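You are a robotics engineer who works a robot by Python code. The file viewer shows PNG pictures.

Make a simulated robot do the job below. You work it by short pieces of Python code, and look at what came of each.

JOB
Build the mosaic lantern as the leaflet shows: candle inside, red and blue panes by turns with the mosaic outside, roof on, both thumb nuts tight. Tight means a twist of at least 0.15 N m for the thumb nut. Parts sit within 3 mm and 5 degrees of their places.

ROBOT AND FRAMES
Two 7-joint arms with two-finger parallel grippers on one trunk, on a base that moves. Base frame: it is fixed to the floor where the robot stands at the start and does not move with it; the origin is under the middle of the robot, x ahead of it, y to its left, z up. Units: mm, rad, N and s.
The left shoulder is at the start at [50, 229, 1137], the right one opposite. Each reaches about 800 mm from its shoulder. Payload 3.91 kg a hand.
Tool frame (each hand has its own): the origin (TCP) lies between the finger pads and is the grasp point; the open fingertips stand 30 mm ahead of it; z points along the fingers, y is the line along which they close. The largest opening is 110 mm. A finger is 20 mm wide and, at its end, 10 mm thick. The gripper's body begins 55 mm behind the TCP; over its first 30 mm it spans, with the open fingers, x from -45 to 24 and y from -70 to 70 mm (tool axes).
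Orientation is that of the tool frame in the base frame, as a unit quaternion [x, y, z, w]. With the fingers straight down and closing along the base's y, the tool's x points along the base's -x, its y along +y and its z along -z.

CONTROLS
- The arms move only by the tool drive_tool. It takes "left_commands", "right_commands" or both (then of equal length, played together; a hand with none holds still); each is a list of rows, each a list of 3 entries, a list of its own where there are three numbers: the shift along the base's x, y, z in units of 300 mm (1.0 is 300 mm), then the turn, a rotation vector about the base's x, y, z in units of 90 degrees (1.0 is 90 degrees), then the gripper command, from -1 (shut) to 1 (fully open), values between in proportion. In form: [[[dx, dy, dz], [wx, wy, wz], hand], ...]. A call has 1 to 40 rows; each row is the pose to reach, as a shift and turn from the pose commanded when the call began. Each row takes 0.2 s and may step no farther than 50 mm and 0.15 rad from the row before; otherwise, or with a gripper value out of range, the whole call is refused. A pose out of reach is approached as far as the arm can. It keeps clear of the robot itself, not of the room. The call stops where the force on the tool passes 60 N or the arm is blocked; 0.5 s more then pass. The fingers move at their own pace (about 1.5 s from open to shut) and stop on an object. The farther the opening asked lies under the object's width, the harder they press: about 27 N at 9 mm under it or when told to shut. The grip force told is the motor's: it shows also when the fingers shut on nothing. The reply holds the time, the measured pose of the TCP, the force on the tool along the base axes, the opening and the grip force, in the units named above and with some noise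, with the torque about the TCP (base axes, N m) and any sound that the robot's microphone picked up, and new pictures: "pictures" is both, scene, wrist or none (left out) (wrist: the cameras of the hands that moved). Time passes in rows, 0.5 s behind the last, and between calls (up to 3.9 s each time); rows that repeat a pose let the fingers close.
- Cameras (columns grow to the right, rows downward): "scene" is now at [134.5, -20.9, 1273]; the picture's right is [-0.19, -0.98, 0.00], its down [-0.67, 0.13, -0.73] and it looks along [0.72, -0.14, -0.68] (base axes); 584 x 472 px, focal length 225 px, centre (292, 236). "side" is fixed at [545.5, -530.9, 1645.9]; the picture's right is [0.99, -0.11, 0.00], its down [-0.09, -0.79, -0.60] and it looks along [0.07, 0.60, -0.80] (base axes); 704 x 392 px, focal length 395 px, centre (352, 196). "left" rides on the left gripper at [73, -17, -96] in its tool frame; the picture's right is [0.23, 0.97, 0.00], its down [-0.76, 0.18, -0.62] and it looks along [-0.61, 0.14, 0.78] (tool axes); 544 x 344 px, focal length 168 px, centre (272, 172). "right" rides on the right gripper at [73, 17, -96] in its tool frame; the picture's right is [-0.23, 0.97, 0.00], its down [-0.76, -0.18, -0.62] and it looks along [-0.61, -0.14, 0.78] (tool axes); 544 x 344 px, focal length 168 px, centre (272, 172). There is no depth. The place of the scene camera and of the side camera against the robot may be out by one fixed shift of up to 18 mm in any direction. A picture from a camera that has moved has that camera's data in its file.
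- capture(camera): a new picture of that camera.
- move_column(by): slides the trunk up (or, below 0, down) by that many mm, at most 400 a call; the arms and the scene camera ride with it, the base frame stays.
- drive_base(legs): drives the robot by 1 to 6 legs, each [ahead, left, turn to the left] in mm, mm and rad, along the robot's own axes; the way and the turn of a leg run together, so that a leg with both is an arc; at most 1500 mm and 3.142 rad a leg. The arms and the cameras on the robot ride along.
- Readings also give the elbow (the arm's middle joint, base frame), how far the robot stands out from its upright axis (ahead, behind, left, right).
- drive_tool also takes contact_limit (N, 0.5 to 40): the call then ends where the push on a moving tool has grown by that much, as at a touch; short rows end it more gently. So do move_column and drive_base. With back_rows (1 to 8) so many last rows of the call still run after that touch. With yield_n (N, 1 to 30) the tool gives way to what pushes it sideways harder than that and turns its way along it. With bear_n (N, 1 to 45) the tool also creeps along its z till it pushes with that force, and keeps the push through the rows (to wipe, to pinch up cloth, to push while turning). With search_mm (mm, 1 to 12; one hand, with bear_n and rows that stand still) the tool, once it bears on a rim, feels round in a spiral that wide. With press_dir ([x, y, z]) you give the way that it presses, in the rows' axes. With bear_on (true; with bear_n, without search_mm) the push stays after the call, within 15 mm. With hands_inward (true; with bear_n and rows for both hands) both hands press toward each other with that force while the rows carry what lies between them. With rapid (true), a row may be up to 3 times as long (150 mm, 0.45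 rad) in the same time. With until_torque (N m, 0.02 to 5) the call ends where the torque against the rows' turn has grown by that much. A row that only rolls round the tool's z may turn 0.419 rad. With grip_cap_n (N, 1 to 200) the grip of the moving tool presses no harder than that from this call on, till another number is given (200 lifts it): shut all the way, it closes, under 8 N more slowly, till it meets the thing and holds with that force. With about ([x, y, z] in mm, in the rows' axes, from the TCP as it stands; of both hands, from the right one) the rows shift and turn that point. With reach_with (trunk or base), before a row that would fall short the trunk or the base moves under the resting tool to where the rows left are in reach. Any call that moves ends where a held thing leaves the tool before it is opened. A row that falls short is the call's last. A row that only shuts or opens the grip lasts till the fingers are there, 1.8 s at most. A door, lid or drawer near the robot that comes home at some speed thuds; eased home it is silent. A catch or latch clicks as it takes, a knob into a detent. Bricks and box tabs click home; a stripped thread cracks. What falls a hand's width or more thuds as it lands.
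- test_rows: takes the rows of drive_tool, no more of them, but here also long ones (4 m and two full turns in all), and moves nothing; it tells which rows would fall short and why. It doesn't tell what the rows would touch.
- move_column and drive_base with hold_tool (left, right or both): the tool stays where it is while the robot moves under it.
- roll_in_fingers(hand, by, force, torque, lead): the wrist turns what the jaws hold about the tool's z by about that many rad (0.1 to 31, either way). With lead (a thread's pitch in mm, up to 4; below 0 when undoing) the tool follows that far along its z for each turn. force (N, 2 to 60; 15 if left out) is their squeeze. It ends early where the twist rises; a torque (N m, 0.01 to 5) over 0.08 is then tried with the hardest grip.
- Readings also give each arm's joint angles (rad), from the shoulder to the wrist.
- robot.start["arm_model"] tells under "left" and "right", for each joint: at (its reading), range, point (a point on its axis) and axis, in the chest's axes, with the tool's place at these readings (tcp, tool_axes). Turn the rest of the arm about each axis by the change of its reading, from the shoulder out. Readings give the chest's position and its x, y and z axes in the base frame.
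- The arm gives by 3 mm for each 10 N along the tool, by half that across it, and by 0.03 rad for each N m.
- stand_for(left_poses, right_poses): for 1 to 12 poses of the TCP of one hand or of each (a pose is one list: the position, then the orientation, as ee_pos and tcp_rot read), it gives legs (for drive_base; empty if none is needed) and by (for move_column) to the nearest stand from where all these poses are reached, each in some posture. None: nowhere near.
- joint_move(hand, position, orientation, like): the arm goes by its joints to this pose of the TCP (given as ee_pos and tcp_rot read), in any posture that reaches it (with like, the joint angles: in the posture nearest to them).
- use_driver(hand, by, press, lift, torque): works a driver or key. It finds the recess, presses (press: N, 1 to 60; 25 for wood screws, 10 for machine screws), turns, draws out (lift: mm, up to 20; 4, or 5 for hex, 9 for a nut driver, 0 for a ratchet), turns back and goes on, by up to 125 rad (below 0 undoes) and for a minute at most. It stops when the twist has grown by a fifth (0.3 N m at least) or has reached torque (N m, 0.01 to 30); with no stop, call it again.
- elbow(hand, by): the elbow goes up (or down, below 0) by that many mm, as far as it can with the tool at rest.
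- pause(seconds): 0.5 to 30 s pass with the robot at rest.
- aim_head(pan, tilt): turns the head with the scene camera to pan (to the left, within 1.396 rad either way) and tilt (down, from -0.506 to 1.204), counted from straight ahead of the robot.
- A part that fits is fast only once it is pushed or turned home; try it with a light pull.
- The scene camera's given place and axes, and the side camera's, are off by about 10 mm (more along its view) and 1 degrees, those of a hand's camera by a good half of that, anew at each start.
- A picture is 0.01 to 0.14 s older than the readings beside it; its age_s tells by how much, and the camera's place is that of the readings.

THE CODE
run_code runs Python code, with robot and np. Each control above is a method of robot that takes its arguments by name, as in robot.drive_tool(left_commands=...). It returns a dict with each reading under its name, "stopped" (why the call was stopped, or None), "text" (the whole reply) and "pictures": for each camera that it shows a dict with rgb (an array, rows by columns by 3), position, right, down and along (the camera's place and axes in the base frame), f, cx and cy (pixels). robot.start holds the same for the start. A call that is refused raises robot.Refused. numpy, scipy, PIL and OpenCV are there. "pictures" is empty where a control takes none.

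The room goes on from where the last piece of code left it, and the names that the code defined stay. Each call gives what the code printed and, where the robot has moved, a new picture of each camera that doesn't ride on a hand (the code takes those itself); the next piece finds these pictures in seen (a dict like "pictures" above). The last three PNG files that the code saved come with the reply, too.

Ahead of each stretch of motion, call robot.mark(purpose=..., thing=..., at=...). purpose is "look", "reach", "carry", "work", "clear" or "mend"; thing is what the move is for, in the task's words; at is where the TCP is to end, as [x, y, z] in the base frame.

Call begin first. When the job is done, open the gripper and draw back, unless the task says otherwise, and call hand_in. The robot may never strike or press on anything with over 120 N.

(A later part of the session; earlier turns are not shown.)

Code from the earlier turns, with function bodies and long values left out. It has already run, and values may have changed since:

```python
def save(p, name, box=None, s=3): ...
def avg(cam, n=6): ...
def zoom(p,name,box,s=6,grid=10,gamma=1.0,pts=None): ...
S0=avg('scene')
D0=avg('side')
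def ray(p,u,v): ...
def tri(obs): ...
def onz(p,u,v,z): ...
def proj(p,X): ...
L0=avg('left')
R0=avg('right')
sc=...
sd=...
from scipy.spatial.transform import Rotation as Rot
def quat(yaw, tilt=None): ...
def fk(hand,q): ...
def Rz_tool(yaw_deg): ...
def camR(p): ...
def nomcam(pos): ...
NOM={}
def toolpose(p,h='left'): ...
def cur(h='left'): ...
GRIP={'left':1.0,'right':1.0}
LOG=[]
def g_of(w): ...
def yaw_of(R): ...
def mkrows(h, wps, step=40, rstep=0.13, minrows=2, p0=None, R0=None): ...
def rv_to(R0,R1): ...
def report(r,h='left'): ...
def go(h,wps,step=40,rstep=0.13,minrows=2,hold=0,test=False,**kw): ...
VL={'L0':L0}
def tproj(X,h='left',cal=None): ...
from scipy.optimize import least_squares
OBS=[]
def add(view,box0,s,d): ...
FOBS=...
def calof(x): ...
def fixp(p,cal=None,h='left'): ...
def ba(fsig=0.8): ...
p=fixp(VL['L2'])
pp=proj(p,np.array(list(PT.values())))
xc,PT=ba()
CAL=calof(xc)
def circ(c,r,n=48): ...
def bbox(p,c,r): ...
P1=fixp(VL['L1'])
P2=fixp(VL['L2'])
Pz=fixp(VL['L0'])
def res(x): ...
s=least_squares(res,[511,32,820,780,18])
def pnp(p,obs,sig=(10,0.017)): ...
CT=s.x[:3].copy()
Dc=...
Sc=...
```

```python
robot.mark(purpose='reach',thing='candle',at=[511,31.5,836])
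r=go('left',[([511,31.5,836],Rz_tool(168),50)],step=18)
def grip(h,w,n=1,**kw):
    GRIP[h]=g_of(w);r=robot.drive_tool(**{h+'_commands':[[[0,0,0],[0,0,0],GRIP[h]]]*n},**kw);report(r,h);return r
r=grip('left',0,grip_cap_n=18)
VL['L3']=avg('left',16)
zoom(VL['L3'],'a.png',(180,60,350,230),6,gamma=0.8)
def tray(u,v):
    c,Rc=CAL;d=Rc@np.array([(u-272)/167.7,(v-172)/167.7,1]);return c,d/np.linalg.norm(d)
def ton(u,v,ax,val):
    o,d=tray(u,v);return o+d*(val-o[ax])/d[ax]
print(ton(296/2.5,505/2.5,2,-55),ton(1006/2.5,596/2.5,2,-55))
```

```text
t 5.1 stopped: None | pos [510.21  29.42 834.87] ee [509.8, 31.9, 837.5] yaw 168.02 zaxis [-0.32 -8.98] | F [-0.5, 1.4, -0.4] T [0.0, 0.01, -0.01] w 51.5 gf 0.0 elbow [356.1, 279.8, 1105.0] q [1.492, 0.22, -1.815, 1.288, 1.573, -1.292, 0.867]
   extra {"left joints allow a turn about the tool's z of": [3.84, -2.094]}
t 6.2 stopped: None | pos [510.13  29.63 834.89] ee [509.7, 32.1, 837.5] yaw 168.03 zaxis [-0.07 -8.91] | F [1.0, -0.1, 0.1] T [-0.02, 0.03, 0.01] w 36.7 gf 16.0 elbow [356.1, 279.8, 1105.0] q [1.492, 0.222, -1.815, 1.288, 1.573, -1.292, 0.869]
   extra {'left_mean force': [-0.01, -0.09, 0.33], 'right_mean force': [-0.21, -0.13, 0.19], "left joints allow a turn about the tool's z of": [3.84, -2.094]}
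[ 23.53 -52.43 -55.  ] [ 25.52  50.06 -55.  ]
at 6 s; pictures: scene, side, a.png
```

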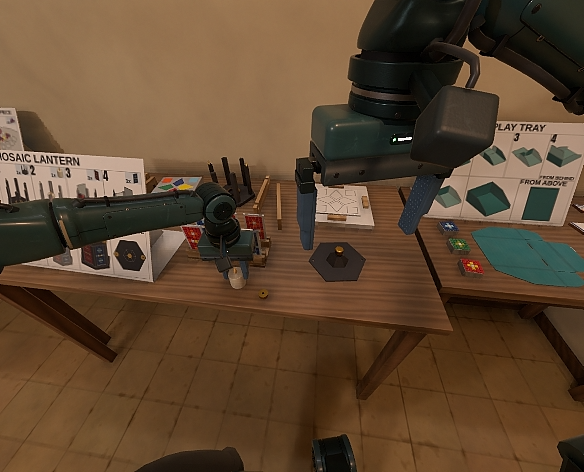

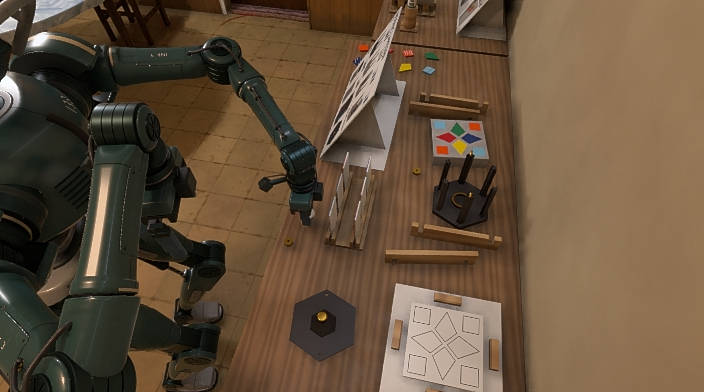

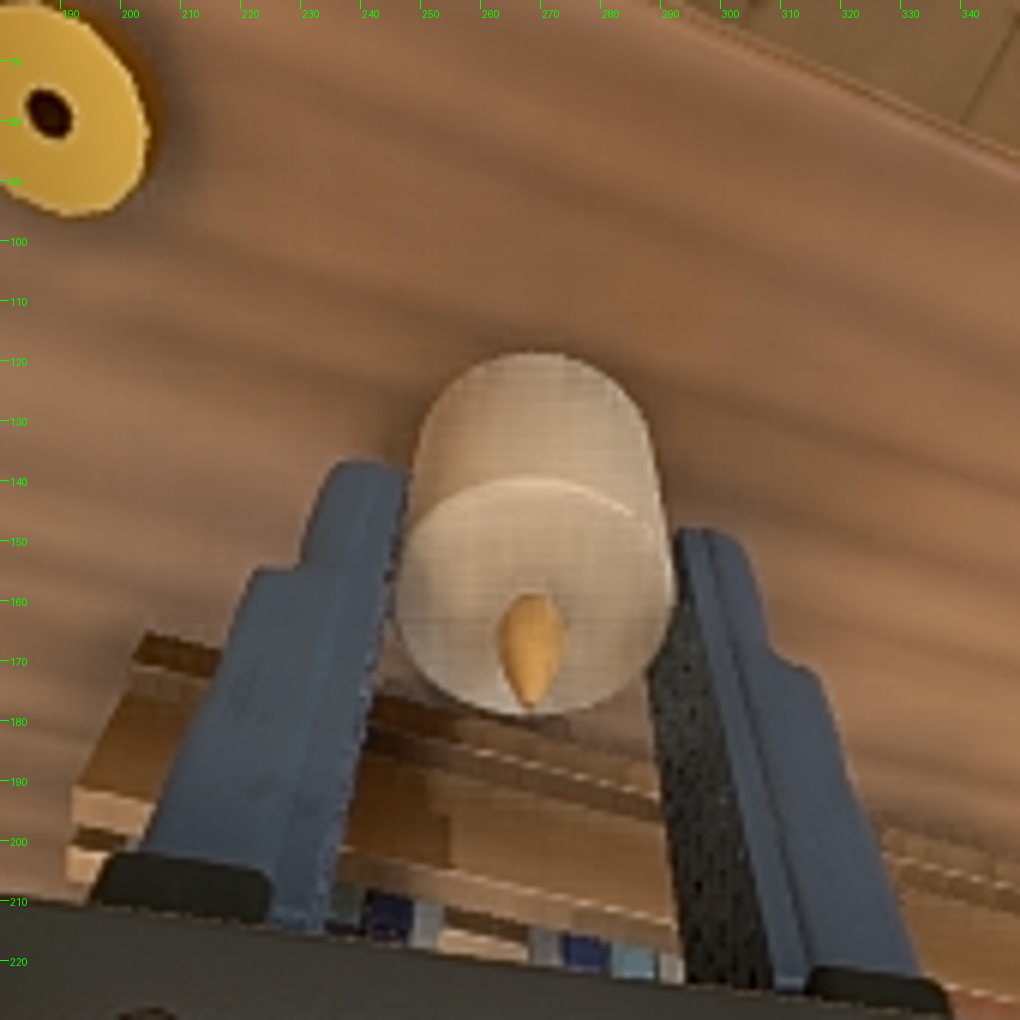

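```python
def fkw(r,h='left'):
    p,R,pts=fk(h,r[h+'_joint angles']);A=np.array(r['chest axes']).T
    return np.array(r['chest position'])+A@p,A@R
def cmp(L):
    for h,r,pc in L:
        p,R=toolpose(pc,h);pf,Rf=fkw(r,h);Re=Rot.from_quat(r[h+'_tcp_rot']).as_matrix()
        print(r['t'],'ee-cam',np.array(r[h+'_ee_pos'])-p,rv_to(R,Re)*1000,'fk-cam',pf-p,rv_to(R,Rf)*1000,r['chest position'],r['robot x, y, heading'],r['right_ee_pos'])
cmp([('left',robot.start,L0)]+LOG)
print(cur('right')[0],toolpose(R0,'right')[0])
print(proj(fixp(VL['L3']),PT['nut1']),180+49/6,60+113/6)
TH=np.radians(-18);nv=np.array([np.cos(TH),np.sin(TH),0]);tv=np.array([-np.sin(TH),np.cos(TH),0])
def nt(p): return np.array([np.dot(p,nv),np.dot(p,tv),p[2]])
def W(n,t,z): return nv*n+tv*t+[0,0,z]
print('edge',nt(onz(P2,180+808/7,10+353/7,777)),nt(onz(P2,185,14,777)),nt(onz(P2,460,134,777)))
for k,p in dict(lantern=[911,35,800],nut1=PT['nut1'],knob=PT['knob'],nut2=onz(Dc,417,170.3,789),lft=tri([(Sc,143,159),(Dc,375,95)])[0],lf=PT['lf'],pFL=[620,127,897],pBR=[630,-30,897],back=onz(Dc,514,150,777)).items(): print(k,nt(np.array(p)))
```

```text
0.0 ee-cam [-1.51  0.6   1.05] [-0. -0.  0.] fk-cam [-0.49 -0.03  0.58] [0.95 0.31 1.68] [-0.1, -1.0, 1137.3] [-0.9, -0.4, 0.001] [318.6, -149.8, 1114.3]
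2.5 ee-cam [-0.54  0.65 -0.55] [-0.04  0.25  2.66] fk-cam [-0.69 -0.01 -1.02] [0.78 0.47 0.85] [-0.1, -1.0, 1137.3] [-0.9, -0.4, 0.001] [318.7, -149.7, 1114.3]
3.9 ee-cam [-0.66  1.98 -0.52] [-2.52  0.27  0.84] fk-cam [0.38 0.24 0.36] [-0.51 -0.61  0.67] [-0.1, -1.0, 1137.3] [-0.9, -0.4, 0.001] [318.7, -149.8, 1114.3]
5.1 ee-cam [-0.41  2.48  2.63] [3.01 0.31 0.78] fk-cam [0.63 0.67 2.52] [ 1.45  0.07 -0.4 ] [1.0, -1.1, 1137.0] [-0.9, -0.4, 0.001] [318.7, -149.8, 1114.4]
6.2 ee-cam [-0.43  2.47  2.61] [2.95 0.57 2.65] fk-cam [1.1  1.49 2.47] [1.44 0.33 3.47] [1.0, -1.0, 1137.0] [-0.9, -0.4, 0.001] [318.6, -149.8, 1114.3]
[ 318.8 -149.5 1112.3] [ 318.8 -149.5 1112.3]
[188.81  78.98] 188.16666666666666 78.83333333333333
edge [410.87 192.39 777.  ] [411.88  94.13 777.  ] [412.7  413.01 777.  ]
lantern [855.6 314.8 800. ]
nut1 [445.19 114.39 789.82]
knob [578.1  -65.58 825.85]
nut2 [734.73 408.21 789.  ]
lft [ 602.19  402.5  1040.01]
lf [449.42 403.73 781.38]
pFL [550.41 312.37 897.  ]
pBR [608.44 166.15 897.  ]
back [1012.03  556.72  777.  ]
at 6 s; pictures: none, as the robot has not moved
```

```python
def fuse(r,pc,h='left'):
    p,R=toolpose(pc,h);pf,Rf=fkw(r,h);Re=Rot.from_quat(r[h+'_tcp_rot']).as_matrix()
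    return (p+pf+np.array(r[h+'_ee_pos']))/3,Rot.from_matrix(np.array([R,Rf,Re])).mean().as_matrix()
LAST=[r]
def cur(h='left'):
    return fuse(LAST[0],robot.capture(camera=h)['pictures'][h],h)
def report(r,h='left'):
    LAST[0]=r
    pc=robot.capture(camera=h)['pictures'][h];p,R=fuse(r,pc,h)
    LOG.append((h,{k:v for k,v in r.items() if k!='pictures'},{k:v for k,v in pc.items() if k!='rgb'}))
    print('t',r['t'],'stopped:',r['stopped'],'| pos',p,'nt',nt(p)[:2],'yaw %.2f'%yaw_of(R),'zax',R[:2,2]*1000,'off cmd',p-CMD[h][0],rv_to(CMD[h][1],R)*1000,'\n   F',r[h+'_wrist_force'],'T',r[h+'_wrist_torque'],'w',r[h+'_width'],'gf',r[h+'_grip_force'],'elbow nt',nt(np.array(r[h+'_elbow'])),'q',r[h+'_joint angles'],'chest',r['chest position'])
    std=set(robot.start.keys())
    ex={k:v for k,v in r.items() if k not in std}
    if ex: print('   extra',ex)
Rc_=Rz_tool(180)
for v,tg in (('L0',180),('L1',168),('L2',168)): Rc_=Rz_tool(tg)@toolpose(VL[v])[1].T@Rc_
CMD={'left':[np.array([510.1,31.2,836.2]),Rc_],'right':[np.array([318.8,-149.9,1113.3]),Rz_tool(180)]}
def go(h,wps,step=40,rstep=0.13,minrows=2,hold=0,test=False,**kw):
    # waypoints are commanded poses: (pos, R or rotvec or None, width or None)
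    p0,R0=CMD[h]
    Wp=[(p,(np.zeros(3) if R is None else (np.array(R,float) if np.ndim(R)==1 else rv_to(R0,R))),w) for p,R,w in wps]
    rows=mkrows(h,Wp,step,rstep,minrows,p0,R0);rows+= [rows[-1]]*hold
    if test:
        print(len(rows),robot.test_rows(**{h+'_commands':rows})['text']);return
    r=robot.drive_tool(**{h+'_commands':rows},**kw);GRIP[h]=rows[-1][2]
    CMD[h]=[np.array(Wp[-1][0],float),Rot.from_rotvec(Wp[-1][1]).as_matrix()@R0]
    report(r,h)
    if r['stopped']: CMD[h]=list(cur(h))
    return r
def view(name,n=20,h='left'):
    p=avg(h,n);p['tool']=fuse(LAST[0],p,h);p['w']=LAST[0][h+'_width'];p['cmd']=[CMD[h][0].copy(),CMD[h][1].copy()];VL[name]=p;return p
for v,e in zip(['L0','L1','L2','L3'],[robot.start,LOG[0][1],LOG[1][1],LOG[3][1]]): VL[v]['tool']=fuse(e,VL[v])
def fixp(p,cal=None,tool=None):
    c,Rc=cal or CAL;t,R=tool or p['tool'];M=R@Rc
    q=dict(p);q['position']=t+R@c;q['right'],q['down'],q['along']=M.T;return q
robot.mark(purpose='carry',thing='candle',at=[500,35,930])
r=go('left',[([510,31,875],Rz_tool(168),None),([500,35,930],Rz_tool(195),None)],step=30)
robot.mark(purpose='carry',thing='candle',at=[698,-162,1030])
r=robot.move_column(by=100)
for h in CMD: CMD[h][0]=CMD[h][0]+[0,0,100]
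report(r)
view('L4')
th=np.radians(-38);d=W(232,200,0)[:2]-np.array(r['robot x, y, heading'][:2])
A=np.array([[np.sin(th),-(1-np.cos(th))],[1-np.cos(th),np.sin(th)]])/th
v=np.linalg.solve(A,d);print(v, r['stands out'])
zoom(VL['L4'],'a.png',(0,0,544,260),2.5,grid=50,gamma=0.8)
```

```text
t 8.0 stopped: None | pos [500.1   35.71 929.62] nt [464.59 188.5 ] yaw 195.01 zax [1.12 0.54] off cmd [ 0.1   0.71 -0.38] [ 0.54 -1.12  0.19] 
   F [0.6, 0.0, 0.0] T [0.02, 0.01, -0.01] w 36.7 gf 15.8 elbow nt [ 247.68  388.13 1158.4 ] q [1.646, 0.279, -1.737, 1.414, 1.665, -1.44, 1.384] chest [0.4, 1.1, 1137.3]
   extra {"left joints allow a turn about the tool's z of": [4.363, -1.571]}
t 9.8 stopped: None | pos [ 500.48   35.2  1029.51] nt [465.11 188.13] yaw 194.84 zax [-0.16  0.1 ] off cmd [ 0.48  0.2  -0.49] [ 0.1   0.16 -2.75] 
   F [0.6, -0.8, -1.5] T [0.02, 0.02, 0.02] w 36.7 gf 16.1 elbow nt [ 245.19  388.69 1259.1 ] q [1.66, 0.276, -1.754, 1.412, 1.681, -1.428, 1.381] chest [0.5, 0.2, 1236.1]
[233.45 208.49] [548.0, 295.0, 360.0, 495.0]
at 10 s; pictures: scene, side, a.png
```

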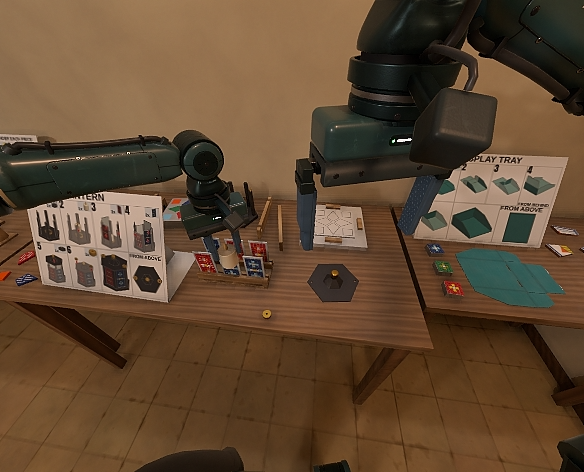

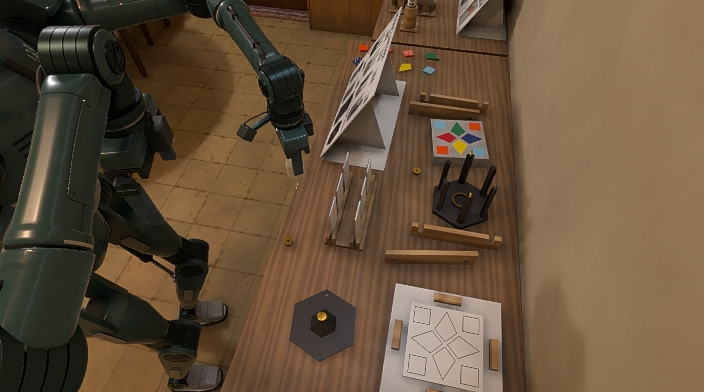

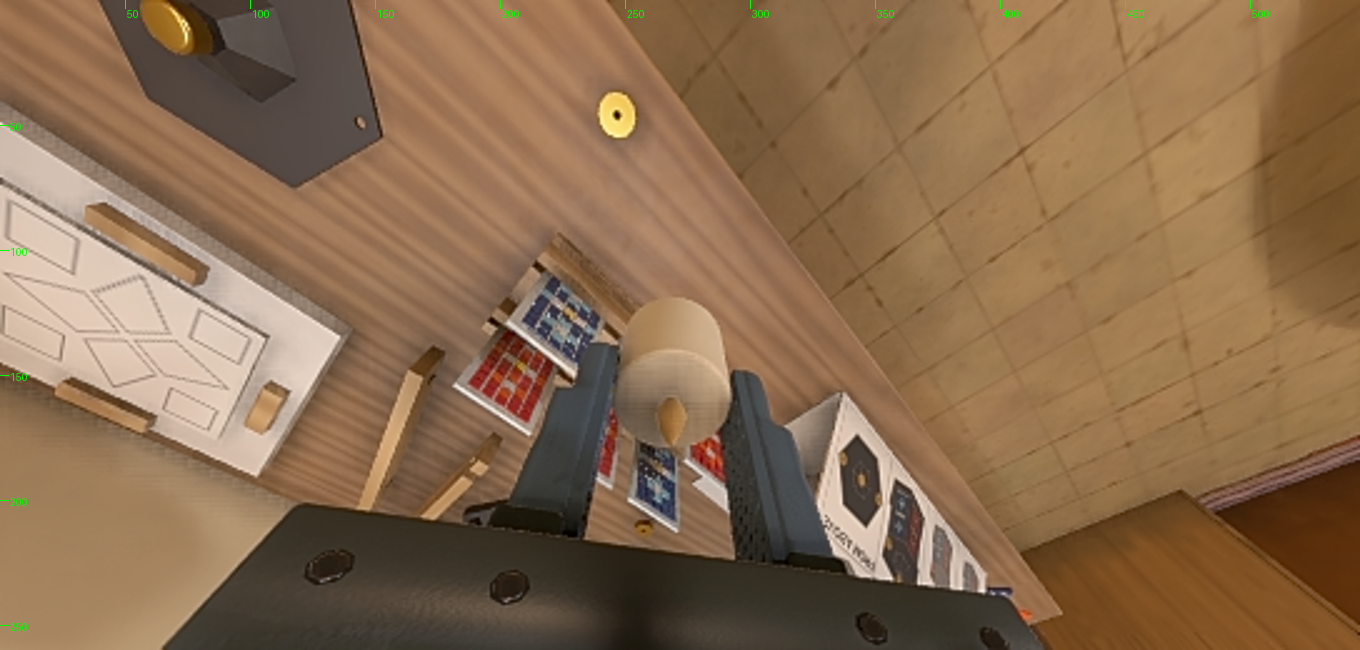

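```python
S4=avg('scene',16);zoom(S4,'a.png',(20,180,180,310),8,gamma=0.8)
b0=np.array(r['robot x, y, heading'])
r=robot.drive_base(legs=[[float(v[0]),float(v[1]),float(th)]])
b1=np.array(r['robot x, y, heading']);print(b1,nt(np.r_[b1[:2],0]),np.degrees(b1[2]))
def ride(b0,b1):
    Rb=Rot.from_rotvec([0,0,b1[2]-b0[2]]).as_matrix()
    for h in CMD: CMD[h]=[Rb@(CMD[h][0]-np.r_[b0[:2],0])+np.r_[b1[:2],0],Rb@CMD[h][1]]
ride(b0,b1)
report(r);report(r,'right')
view('L5');zoom(VL['L5'],'b.png',(0,0,544,260),2.5,grid=50,gamma=0.8)
S5=avg('scene',16)
print(r['text'])
```

```text
[247.6  117.1   -0.58] [199.3  187.88   0.  ] -33.46073523564007
t 16.3 stopped: stopped in leg 1: the robot was blocked (the scanner: something stands in the base's way); the commanded pose is now the measured one | pos [ 682.39 -130.83 1030.86] nt [689.42  86.44] yaw 161.47 zax [ 1.03 -1.09] off cmd [-2.37 -0.85  0.86] [-1.09 -1.03 -0.2 ] 
   F [0.4, -0.1, 0.2] T [0.0, 0.0, 0.0] w 36.7 gf 15.9 elbow nt [ 616.13  376.1  1260.3 ] q [1.662, 0.278, -1.752, 1.414, 1.681, -1.429, 1.381] chest [244.1, 114.9, 1236.1]
   extra {'stops so far': 1, 'stopped in leg 1': "the robot was blocked (the scanner: something stands in the base's way); the commanded pose is now the measured one"}
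t 16.3 stopped: stopped in leg 1: the robot was blocked (the scanner: something stands in the base's way); the commanded pose is now the measured one | pos [ 429.3  -185.66 1212.83] nt [465.66 -43.91] yaw 146.54 zax [-0.37 -0.79] off cmd [-2.28 -1.58 -0.47] [-0.79  0.37  1.07] 
   F [0.2, -0.5, -0.1] T [0.0, 0.0, 0.01] w 110.0 gf 0.1 elbow nt [ 356.2  -300.85 1290.5 ] q [1.775, 0.75, -1.176, 2.147, -1.133, 1.92, -1.635] chest [244.1, 114.9, 1236.1]
   extra {'stops so far': 1, 'stopped in leg 1': "the robot was blocked (the scanner: something stands in the base's way); the commanded pose is now the measured one"}
t: 16.3
left_ee_pos: [682.6, -129.7, 1031.1]
left_tcp_rot: [0.161, 0.987, 0.0, 0.0]
left_wrist_force: [0.4, -0.1, 0.2]
left_wrist_torque: [0.0, 0.0, 0.0]
left_width: 36.7
left_grip_force: 15.9
left_joint angles: [1.662, 0.278, -1.752, 1.414, 1.681, -1.429, 1.381]
left_elbow: [702.2, 167.3, 1260.3]
right_ee_pos: [430.4, -185.9, 1213.4]
right_tcp_rot: [0.288, 0.958, 0.0, 0.0]
right_wrist_force: [0.2, -0.5, -0.1]
right_wrist_torque: [0.0, 0.0, 0.01]
right_width: 110.0
right_grip_force: 0.1
right_joint angles: [1.775, 0.75, -1.176, 2.147, -1.133, 1.92, -1.635]
right_elbow: [245.8, -396.2, 1290.5]
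trunk travel left (down, up): [-457.0, 46.0]
robot x, y, heading: [247.6, 117.1, -0.584]
stands out: [548.0, 295.0, 360.0, 494.0]
chest position: [244.1, 114.9, 1236.1]
chest axes: [[0.8343, -0.5513, 0.0], [0.5513, 0.8343, 0.0], [0.0, 0.0, 1.0]]
head pan, tilt: [-0.195, 0.749]
stops so far: 1
stopped in leg 1: the robot was blocked (the scanner: something stands in the base's way); the commanded pose is now the measured one
at 16 s; pictures: scene, side, a.png, b.png
```

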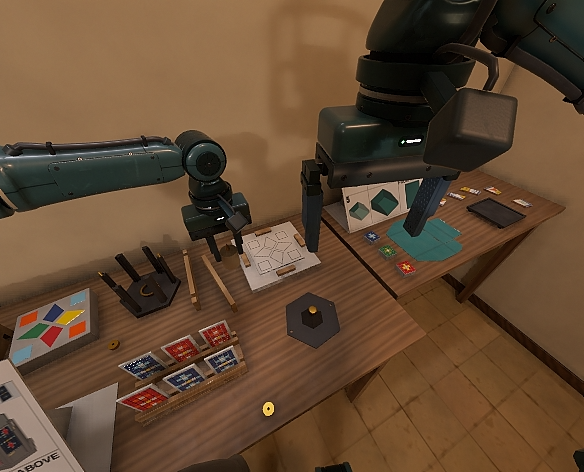

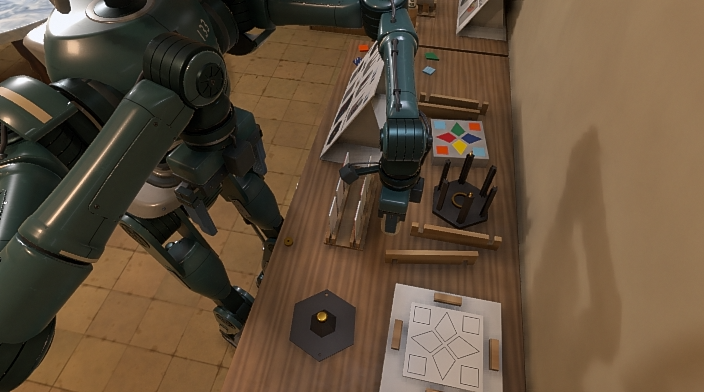

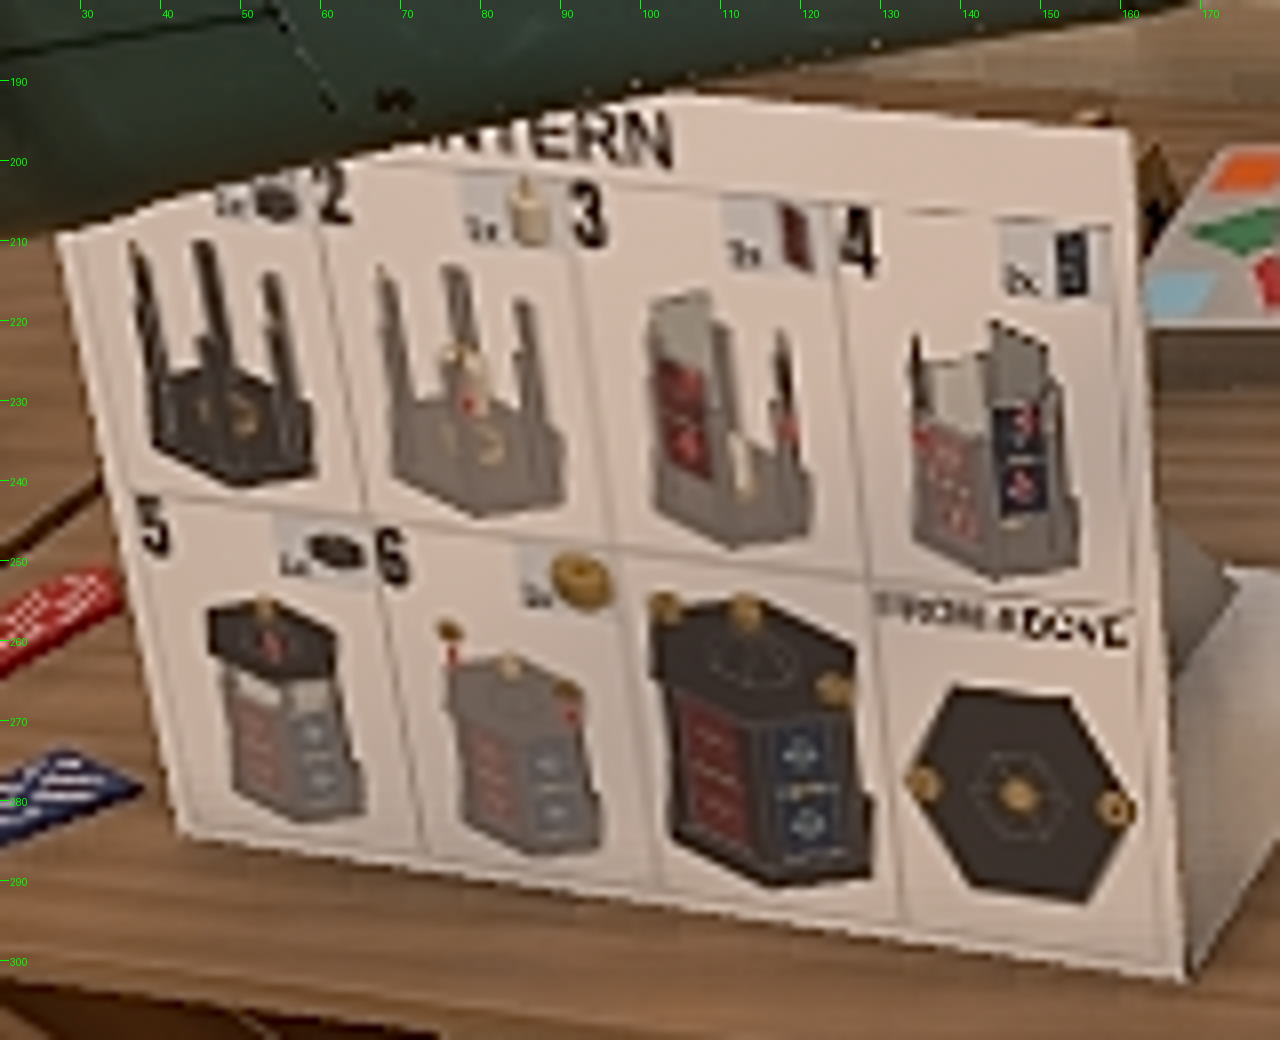

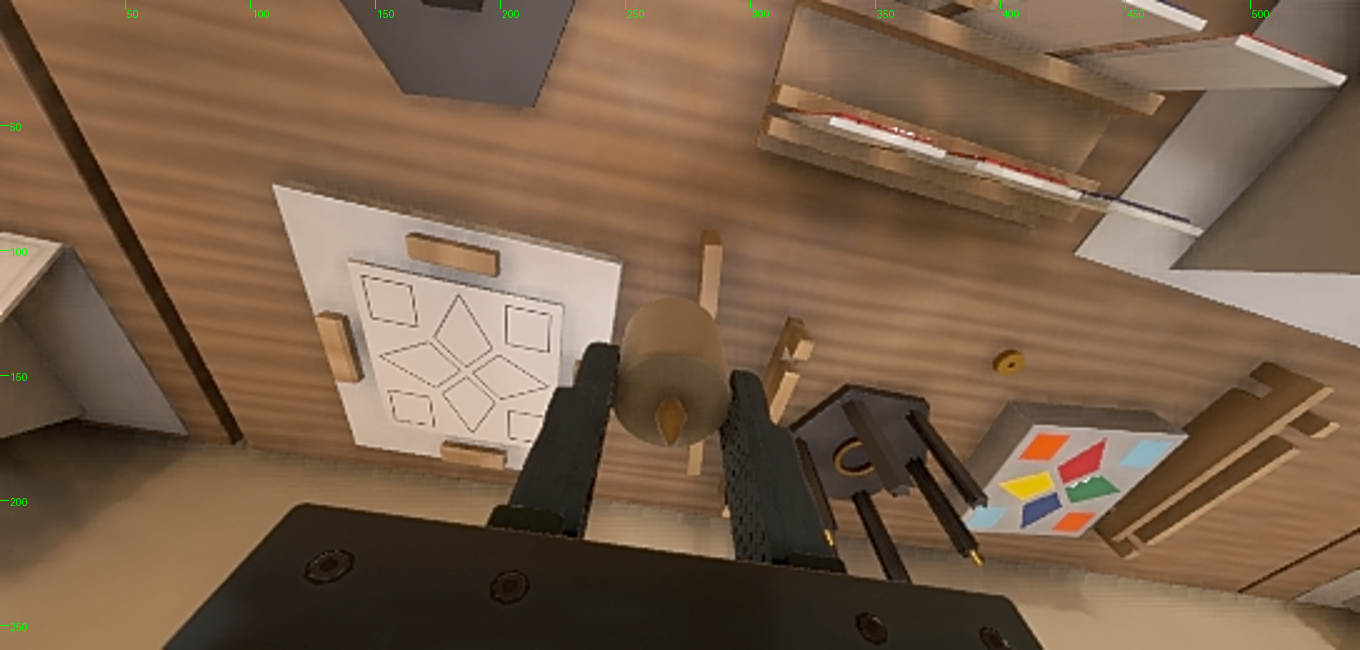

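```python
for h in CMD: CMD[h]=list(cur(h))
def RT(psi): return Rz_tool(psi-18)
def pose(n,t,z,psi): return [float(a) for a in list(W(n,t,z))+list(Rot.from_matrix(RT(psi)).as_quat())]
keyp=[pose(912,315,1045,90),pose(912,315,925,90),pose(856,315,853,270),pose(884,267,925,210),pose(884,363,925,150),pose(550,312,912,270),pose(608,166,912,90),pose(445,114,810,180),pose(578,-66,842,180),pose(735,408,810,270)]
print(robot.stand_for(left_poses=keyp)['text'])
print(robot.stand_for(left_poses=keyp[:7])['text'])
for k in keyp: print(robot.stand_for(left_poses=[k])['text'].replace('\n',' '))
go('left',[(W(912,315,1045),RT(150),None),(W(912,315,925),RT(150),None)],test=True)
go('left',[(W(856,315,1000),RT(270),None),(W(856,315,853),RT(270),None)],test=True)
```

```text
legs: [[-75.0, 0.0, 0.0], [0.0, 0.0, -1.047]]
by: 0.0
legs: [[0.0, 0.0, -1.047]]
by: -300.0
legs: [[0.0, 0.0, -1.047]] by: -100.0
legs: [[0.0, 0.0, -1.047]] by: -100.0
legs: [[0.0, 0.0, -0.524]] by: -200.0
legs: [[0.0, 0.0, -0.524]] by: -200.0
legs: [[0.0, 0.0, -0.524]] by: -200.0
legs: [] by: 0.0
legs: [] by: 0.0
legs: [] by: 0.0
legs: [[0.0, -150.0, 0.0]] by: 0.0
legs: [] by: 0.0
12 left hand would fall short: row 11, 12 (row 11: the arm is stretched; short by 40.0 mm and 0.0 rad; the last pose is in reach with the trunk moved by -100.0 mm; with reach_with the robot looks for a place from which the rows are in reach)
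17 every row is in reach
at 16 s; pictures: scene, side
```

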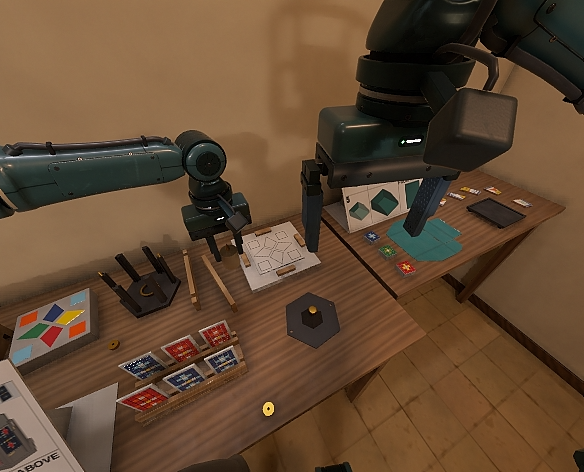

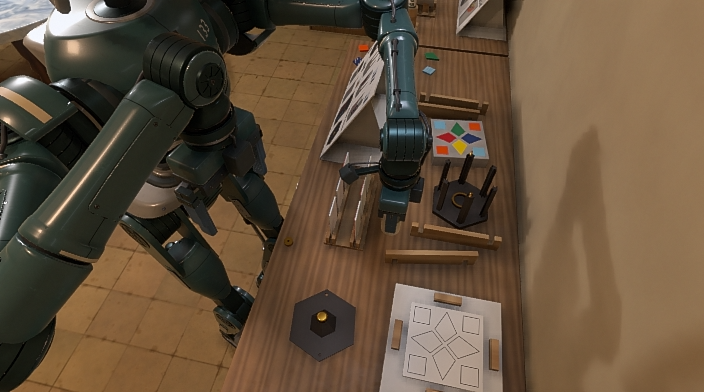

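```python
robot.mark(purpose='carry',thing='candle',at=[float(a) for a in CMD['left'][0]])
r=robot.drive_base(legs=[[-5.0,-10.0,-0.36]],hold_tool='left')
LAST[0]=r
b1=np.array(r['robot x, y, heading']);print(b1,nt(np.r_[b1[:2],0]),np.degrees(b1[2])+18)
report(r)
def shoulder(r,s=1): return nt(np.array(r['chest position'])+np.array(r['chest axes']).T@[50,229*s,0])
print('shoulder',shoulder(r))
for h in CMD: CMD[h]=list(cur(h))
go('left',[(W(912,315,1045),RT(150),None),(W(912,315,920),RT(150),None)],test=True)
go('left',[(W(856,315,1000),RT(270),None),(W(856,315,850),RT(270),None),(W(856,315,1000),RT(270),None),(W(550,312,1000),RT(270),None),(W(550,312,910),RT(270),None)],test=True)
```

```text
[245.   113.4   -0.63] [197.97 183.56   0.  ] -18.09634109324186
t 19.0 stopped: stopped in leg 1: the robot was blocked (the scanner: something stands in the base's way); the commanded pose is now the measured one | pos [ 682.97 -130.35 1030.85] nt [689.82  87.08] yaw 161.31 zax [ 1.04 -2.6 ] off cmd [ 0.58  0.48 -0.01] [-1.51 -0.01 -2.79] 
   F [-0.5, -0.6, -0.6] T [-0.02, -0.02, -0.01] w 36.7 gf 16.3 elbow nt [ 623.99  378.13 1260.4 ] q [1.663, 0.356, -1.752, 1.475, 1.67, -1.428, 1.41] chest [244.9, 114.6, 1237.6]
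   extra {'stops so far': 2, 'stopped in leg 1': "the robot was blocked (the scanner: something stands in the base's way); the commanded pose is now the measured one"}
shoulder [ 316.62  386.52 1237.6 ]
13 every row is in reach
31 every row is in reach
at 19 s; pictures: scene, side
```

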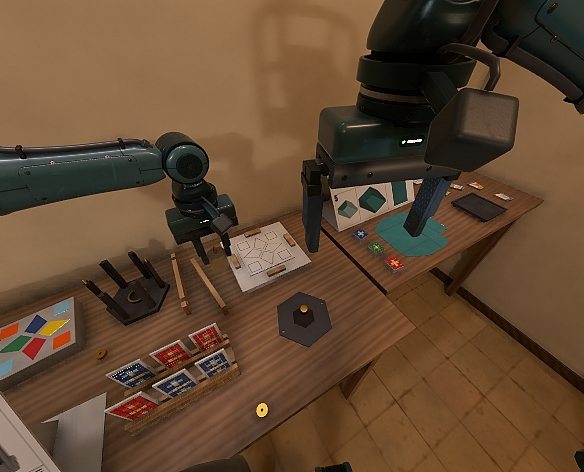

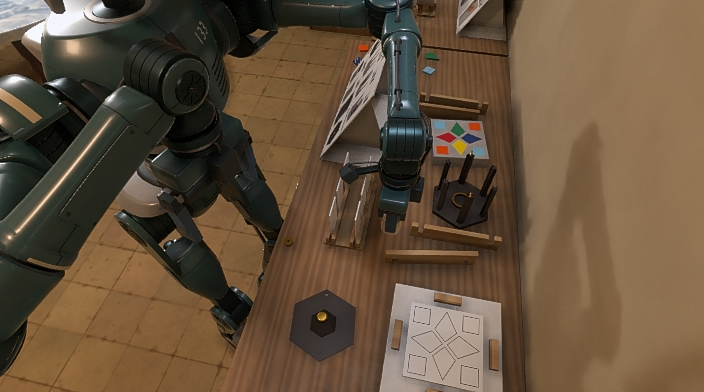

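```python
view('L6');S6=avg('scene',24)
robot.mark(purpose='carry',thing='candle',at=[float(a) for a in W(856,315,995)])
r=go('left',[(W(820,265,1020),RT(245),None),(W(856,315,995),RT(270),None)])
view('L7',30);zoom(VL['L7'],'a.png',(0,0,544,260),2.5,grid=50,gamma=0.8)
zoom(VL['L7'],'b.png',(170,30,350,200),6,gamma=0.5)
zoom(VL['L6'],'c.png',(305,135,415,240),10,gamma=0.5)
```

```text
t 22.3 stopped: None | pos [911.11  35.42 994.77] nt [855.57 315.23] yaw 251.96 zax [-0.85 -1.71] off cmd [-0.34  0.35 -0.23] [-1.71  0.85 -0.67] 
   F [-0.2, 0.3, -0.8] T [-0.03, 0.0, -0.02] w 36.7 gf 15.6 elbow nt [ 608.53  482.99 1236.2 ] q [1.588, 0.696, -1.798, 1.058, 1.691, -1.388, 2.238] chest [244.9, 114.6, 1237.7]
   extra {"left joints allow a turn about the tool's z of": [5.236, -0.698], 'stops so far': 2}
at 22 s; pictures: scene, side, a.png, b.png, c.png
```

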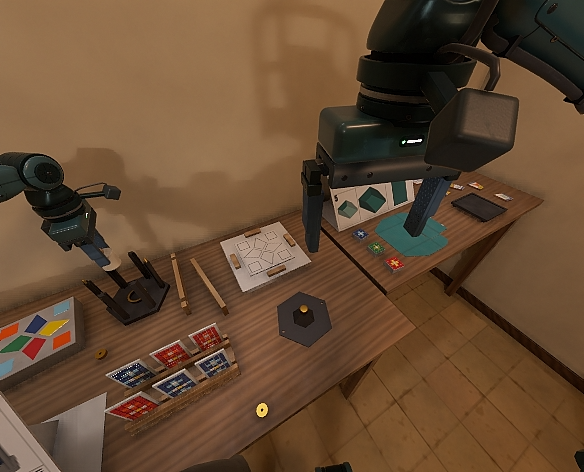

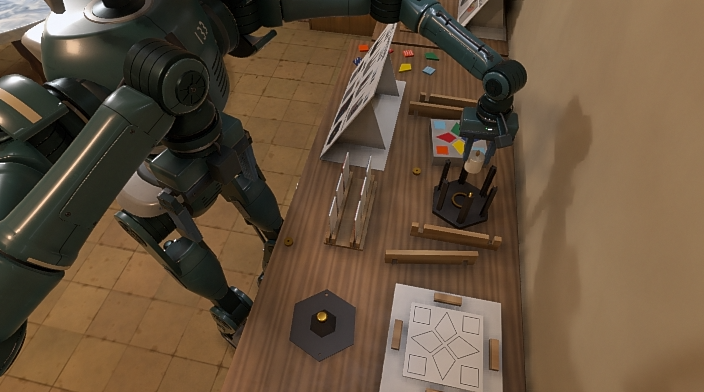

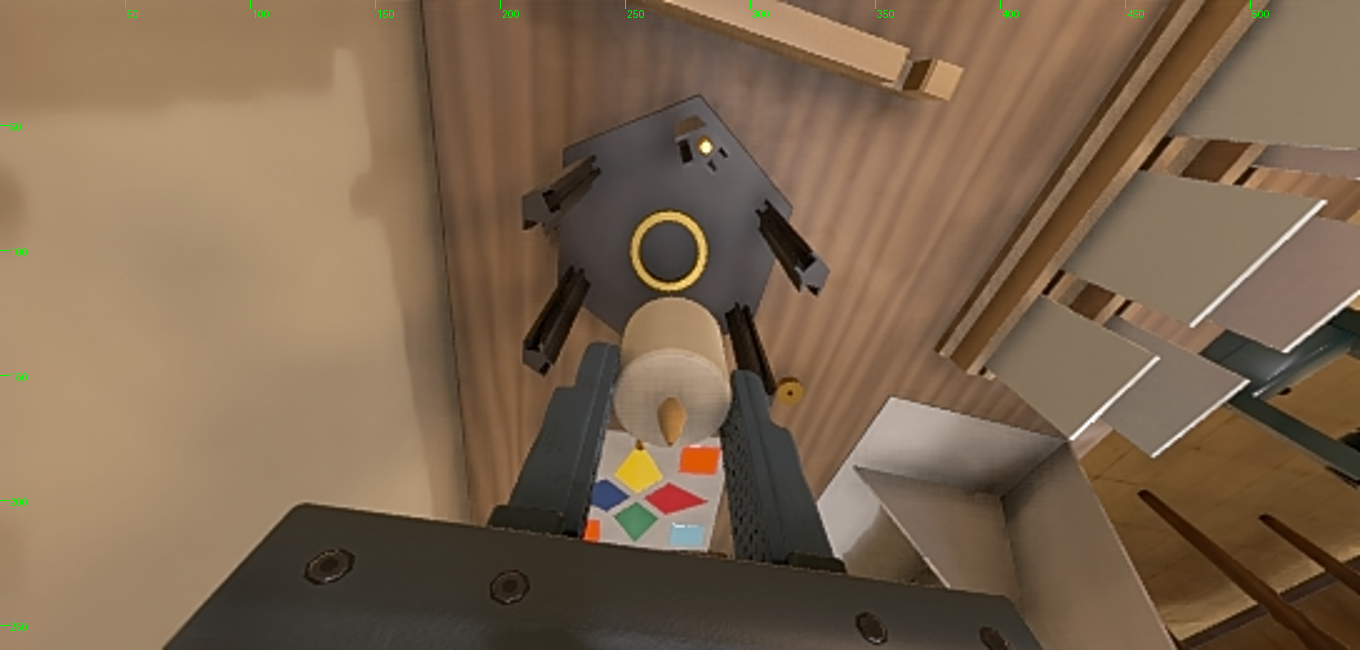

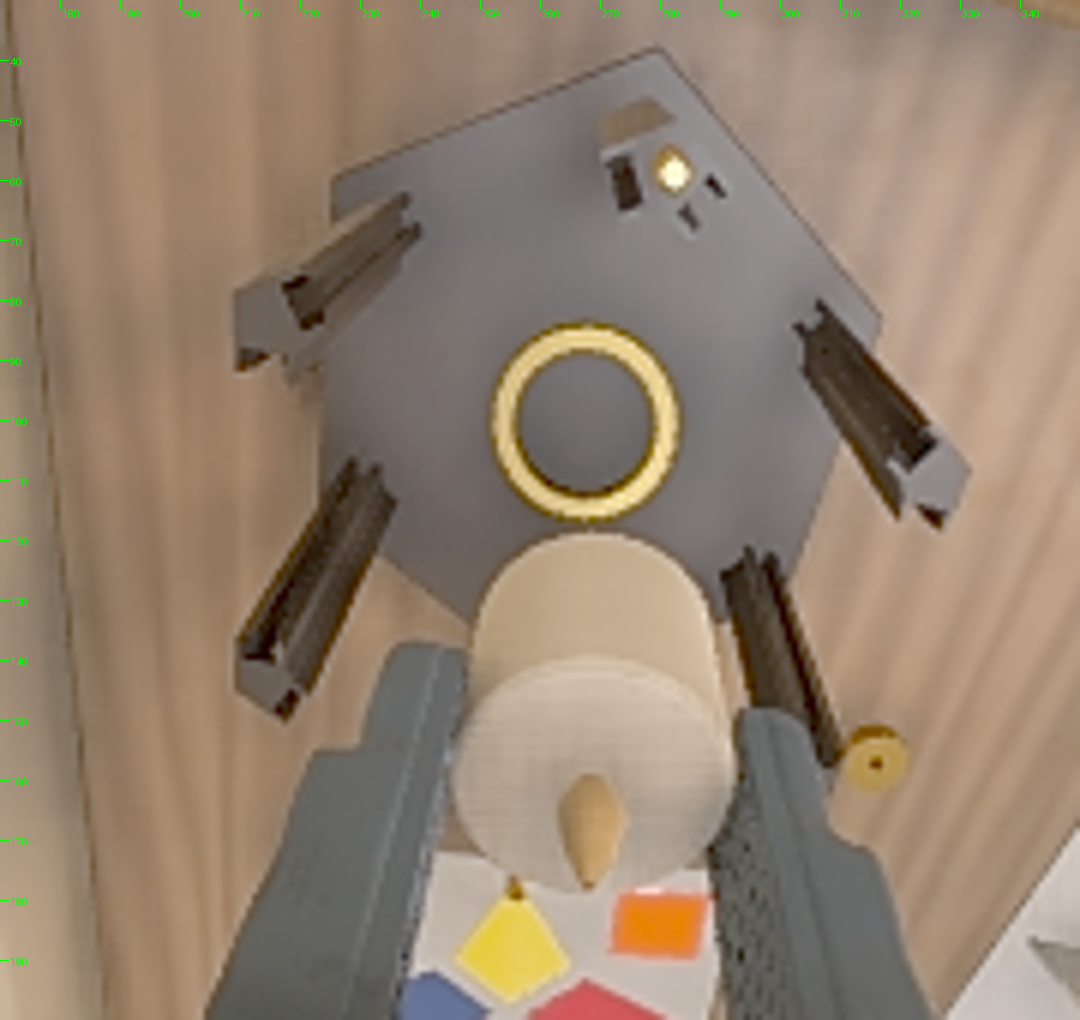

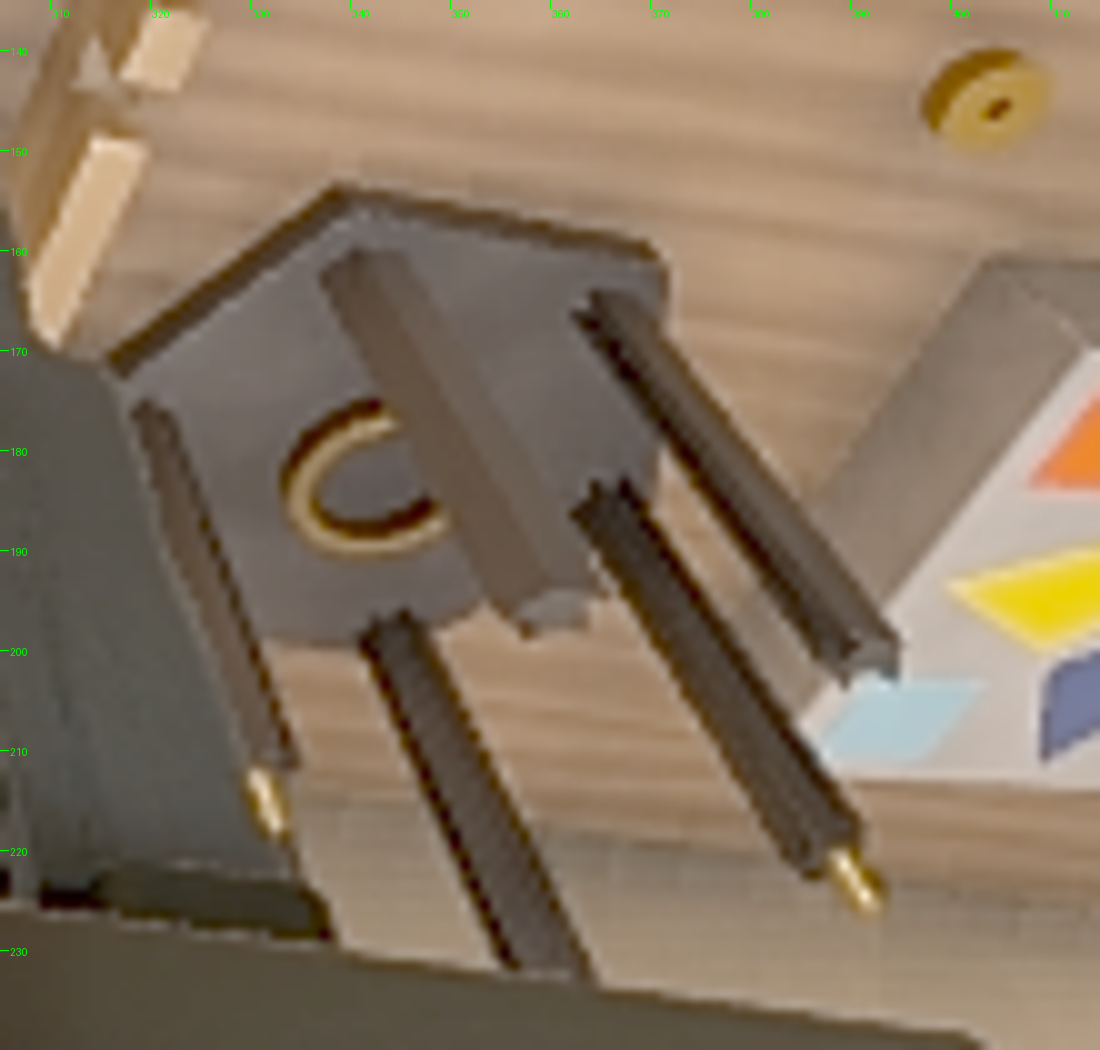

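```python
add('L7',(170,30),6,dict(bc4=(658,49),bc5=(332,180),bc3=(879,322),sB=(673,173),sA=(516,895),pc5=(235,293),pc0=(237,688),pc3=(971,472),nut2=(876,763),ytile=(569,962)))
add('L6',(305,135),10,dict(bc3=(345,207),bc2=(667,268),bc4=(112,378),sB=(277,830),sA=(872,905),nut2=(996,109)))
add('L3',(180,60),6,dict(nut1=(49,113)))
add('L4',(0,0),2.5,dict(nut1=(616.5,115),rh1=(360,122.5),rc2=(296,188),nut2=(644,528),lfk=(861,480),lf=(844,392)))
for k in ['nut2','sA','sB','bc3','bc4']: 
    x,e=tri([(fixp(VL[v]),u,w) for v,n,u,w in OBS if n==k]);print(k,nt(x),e)
P7=fixp(VL['L7']);P6=fixp(VL['L6'])
def res(x):
    c=W(*x[:3])
    return np.r_[bbox(P7,c,x[3])-[170+493/6,30+323/6,170+679/6,30+520/6],bbox(P7,c,x[4])-[170+515/6,30+350/6,170+656/6,30+496/6],bbox(P6,c,x[3])[[0,3]]-[305+29.0,135+55.3]]
s=least_squares(res,[856,315,800,25,20]);print('ring',s.x,s.fun)
TP=fixp(VL['L7'],tool=(np.zeros(3),np.eye(3)))
def res(x):
    return np.r_[bbox(TP,x[:3],19)-[170+456/6,30+657/6,170+731/6,30+892/6],bbox(TP,[x[0],x[1],x[3]],19)[1]-(30+531/6)]
s=least_squares(res,[0,0,19,59]);print('candle in tool',s.x,s.fun)
zoom(VL['L7'],'a.png',(260,35,340,125),12,gamma=0.5)
```

```text
nut2 [733.9  409.31 786.66] [1.12 1.1  0.88]
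sA [857.28 385.54 917.79] [0.98 0.98]
sB [858.87 251.3  919.02] [0.31 0.31]
bc3 [789.04 276.62 790.4 ] [1.88 1.88]
bc4 [856.7  240.67 784.23] [4.28 4.28]
ring [858.19 318.67 801.99  25.17  18.84] [-0.17 -0.07  0.06 -0.16  0.1  -0.02 -0.04  0.12  0.22 -0.04]
candle in tool [-2.82  1.25 23.14 66.38] [-0.29  0.32  0.29 -0.38  0.  ]
at 22 s; pictures: a.png
```

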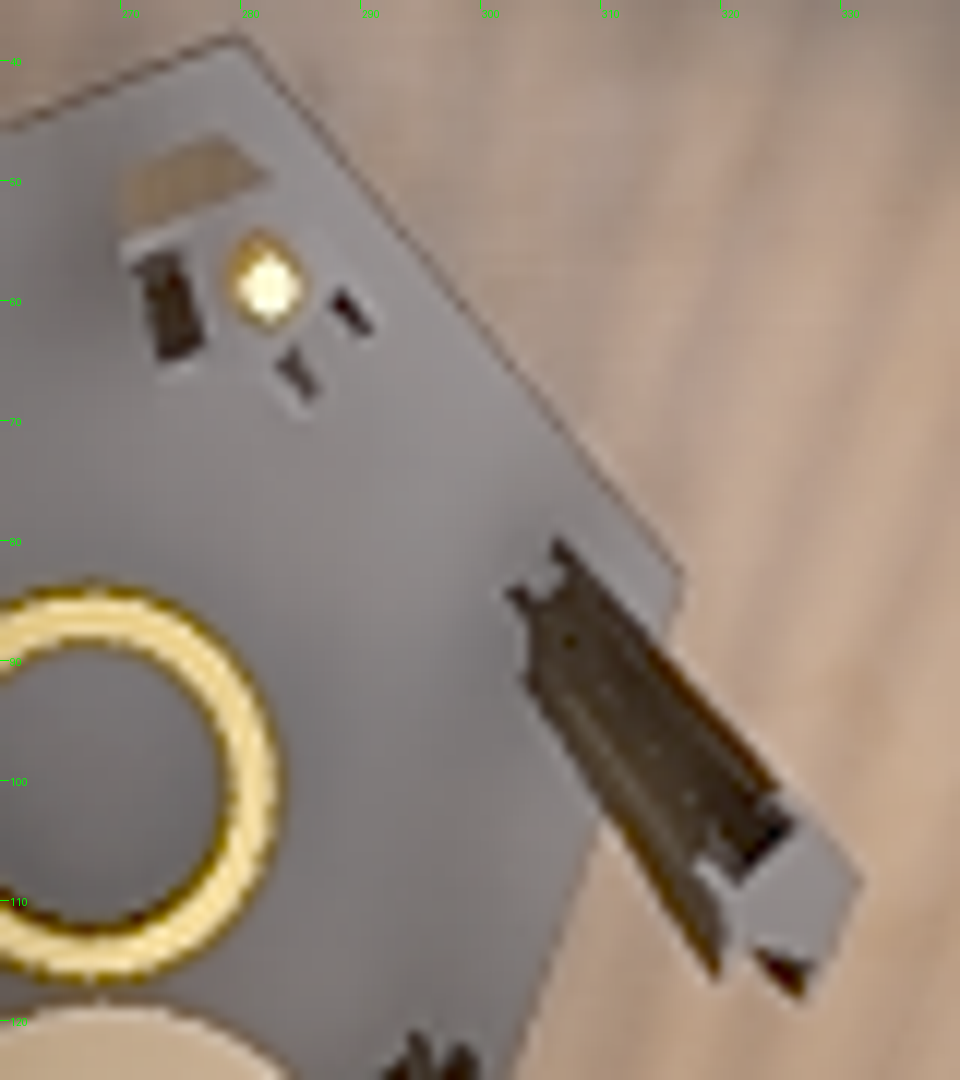

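```python
robot.mark(purpose='carry',thing='candle',at=[float(a) for a in W(858.8,317.8,872)])
r=go('left',[(W(858.8,317.8,960),RT(270.5),None),(W(858.8,317.8,872),RT(270.5),None)],step=25)
view('L8',30);zoom(VL['L8'],'a.png',(0,0,544,260),2.5,grid=50,gamma=0.6)
zoom(VL['L8'],'b.png',(215,20,345,190),7,gamma=0.6)
D8=avg('side',16);zoom(D8,'c.png',(410,110,530,240),8,gamma=0.6)
```

```text
t 23.8 stopped: None | pos [915.29  37.05 872.39] nt [859.04 318.08] yaw 252.42 zax [-0.21 -2.1 ] off cmd [0.32 0.19 0.39] [-2.1   0.21 -1.39] 
   F [-0.1, 0.2, -0.1] T [0.01, -0.03, -0.01] w 36.7 gf 16.2 elbow nt [ 615.67  452.6  1171.9 ] q [1.358, 0.583, -1.822, 0.834, 1.689, -1.176, 2.147] chest [244.9, 114.6, 1237.5]
   extra {"left joints allow a turn about the tool's z of": [5.061, -0.873], 'stops so far': 2}
at 24 s; pictures: scene, side, a.png, b.png, c.png
```

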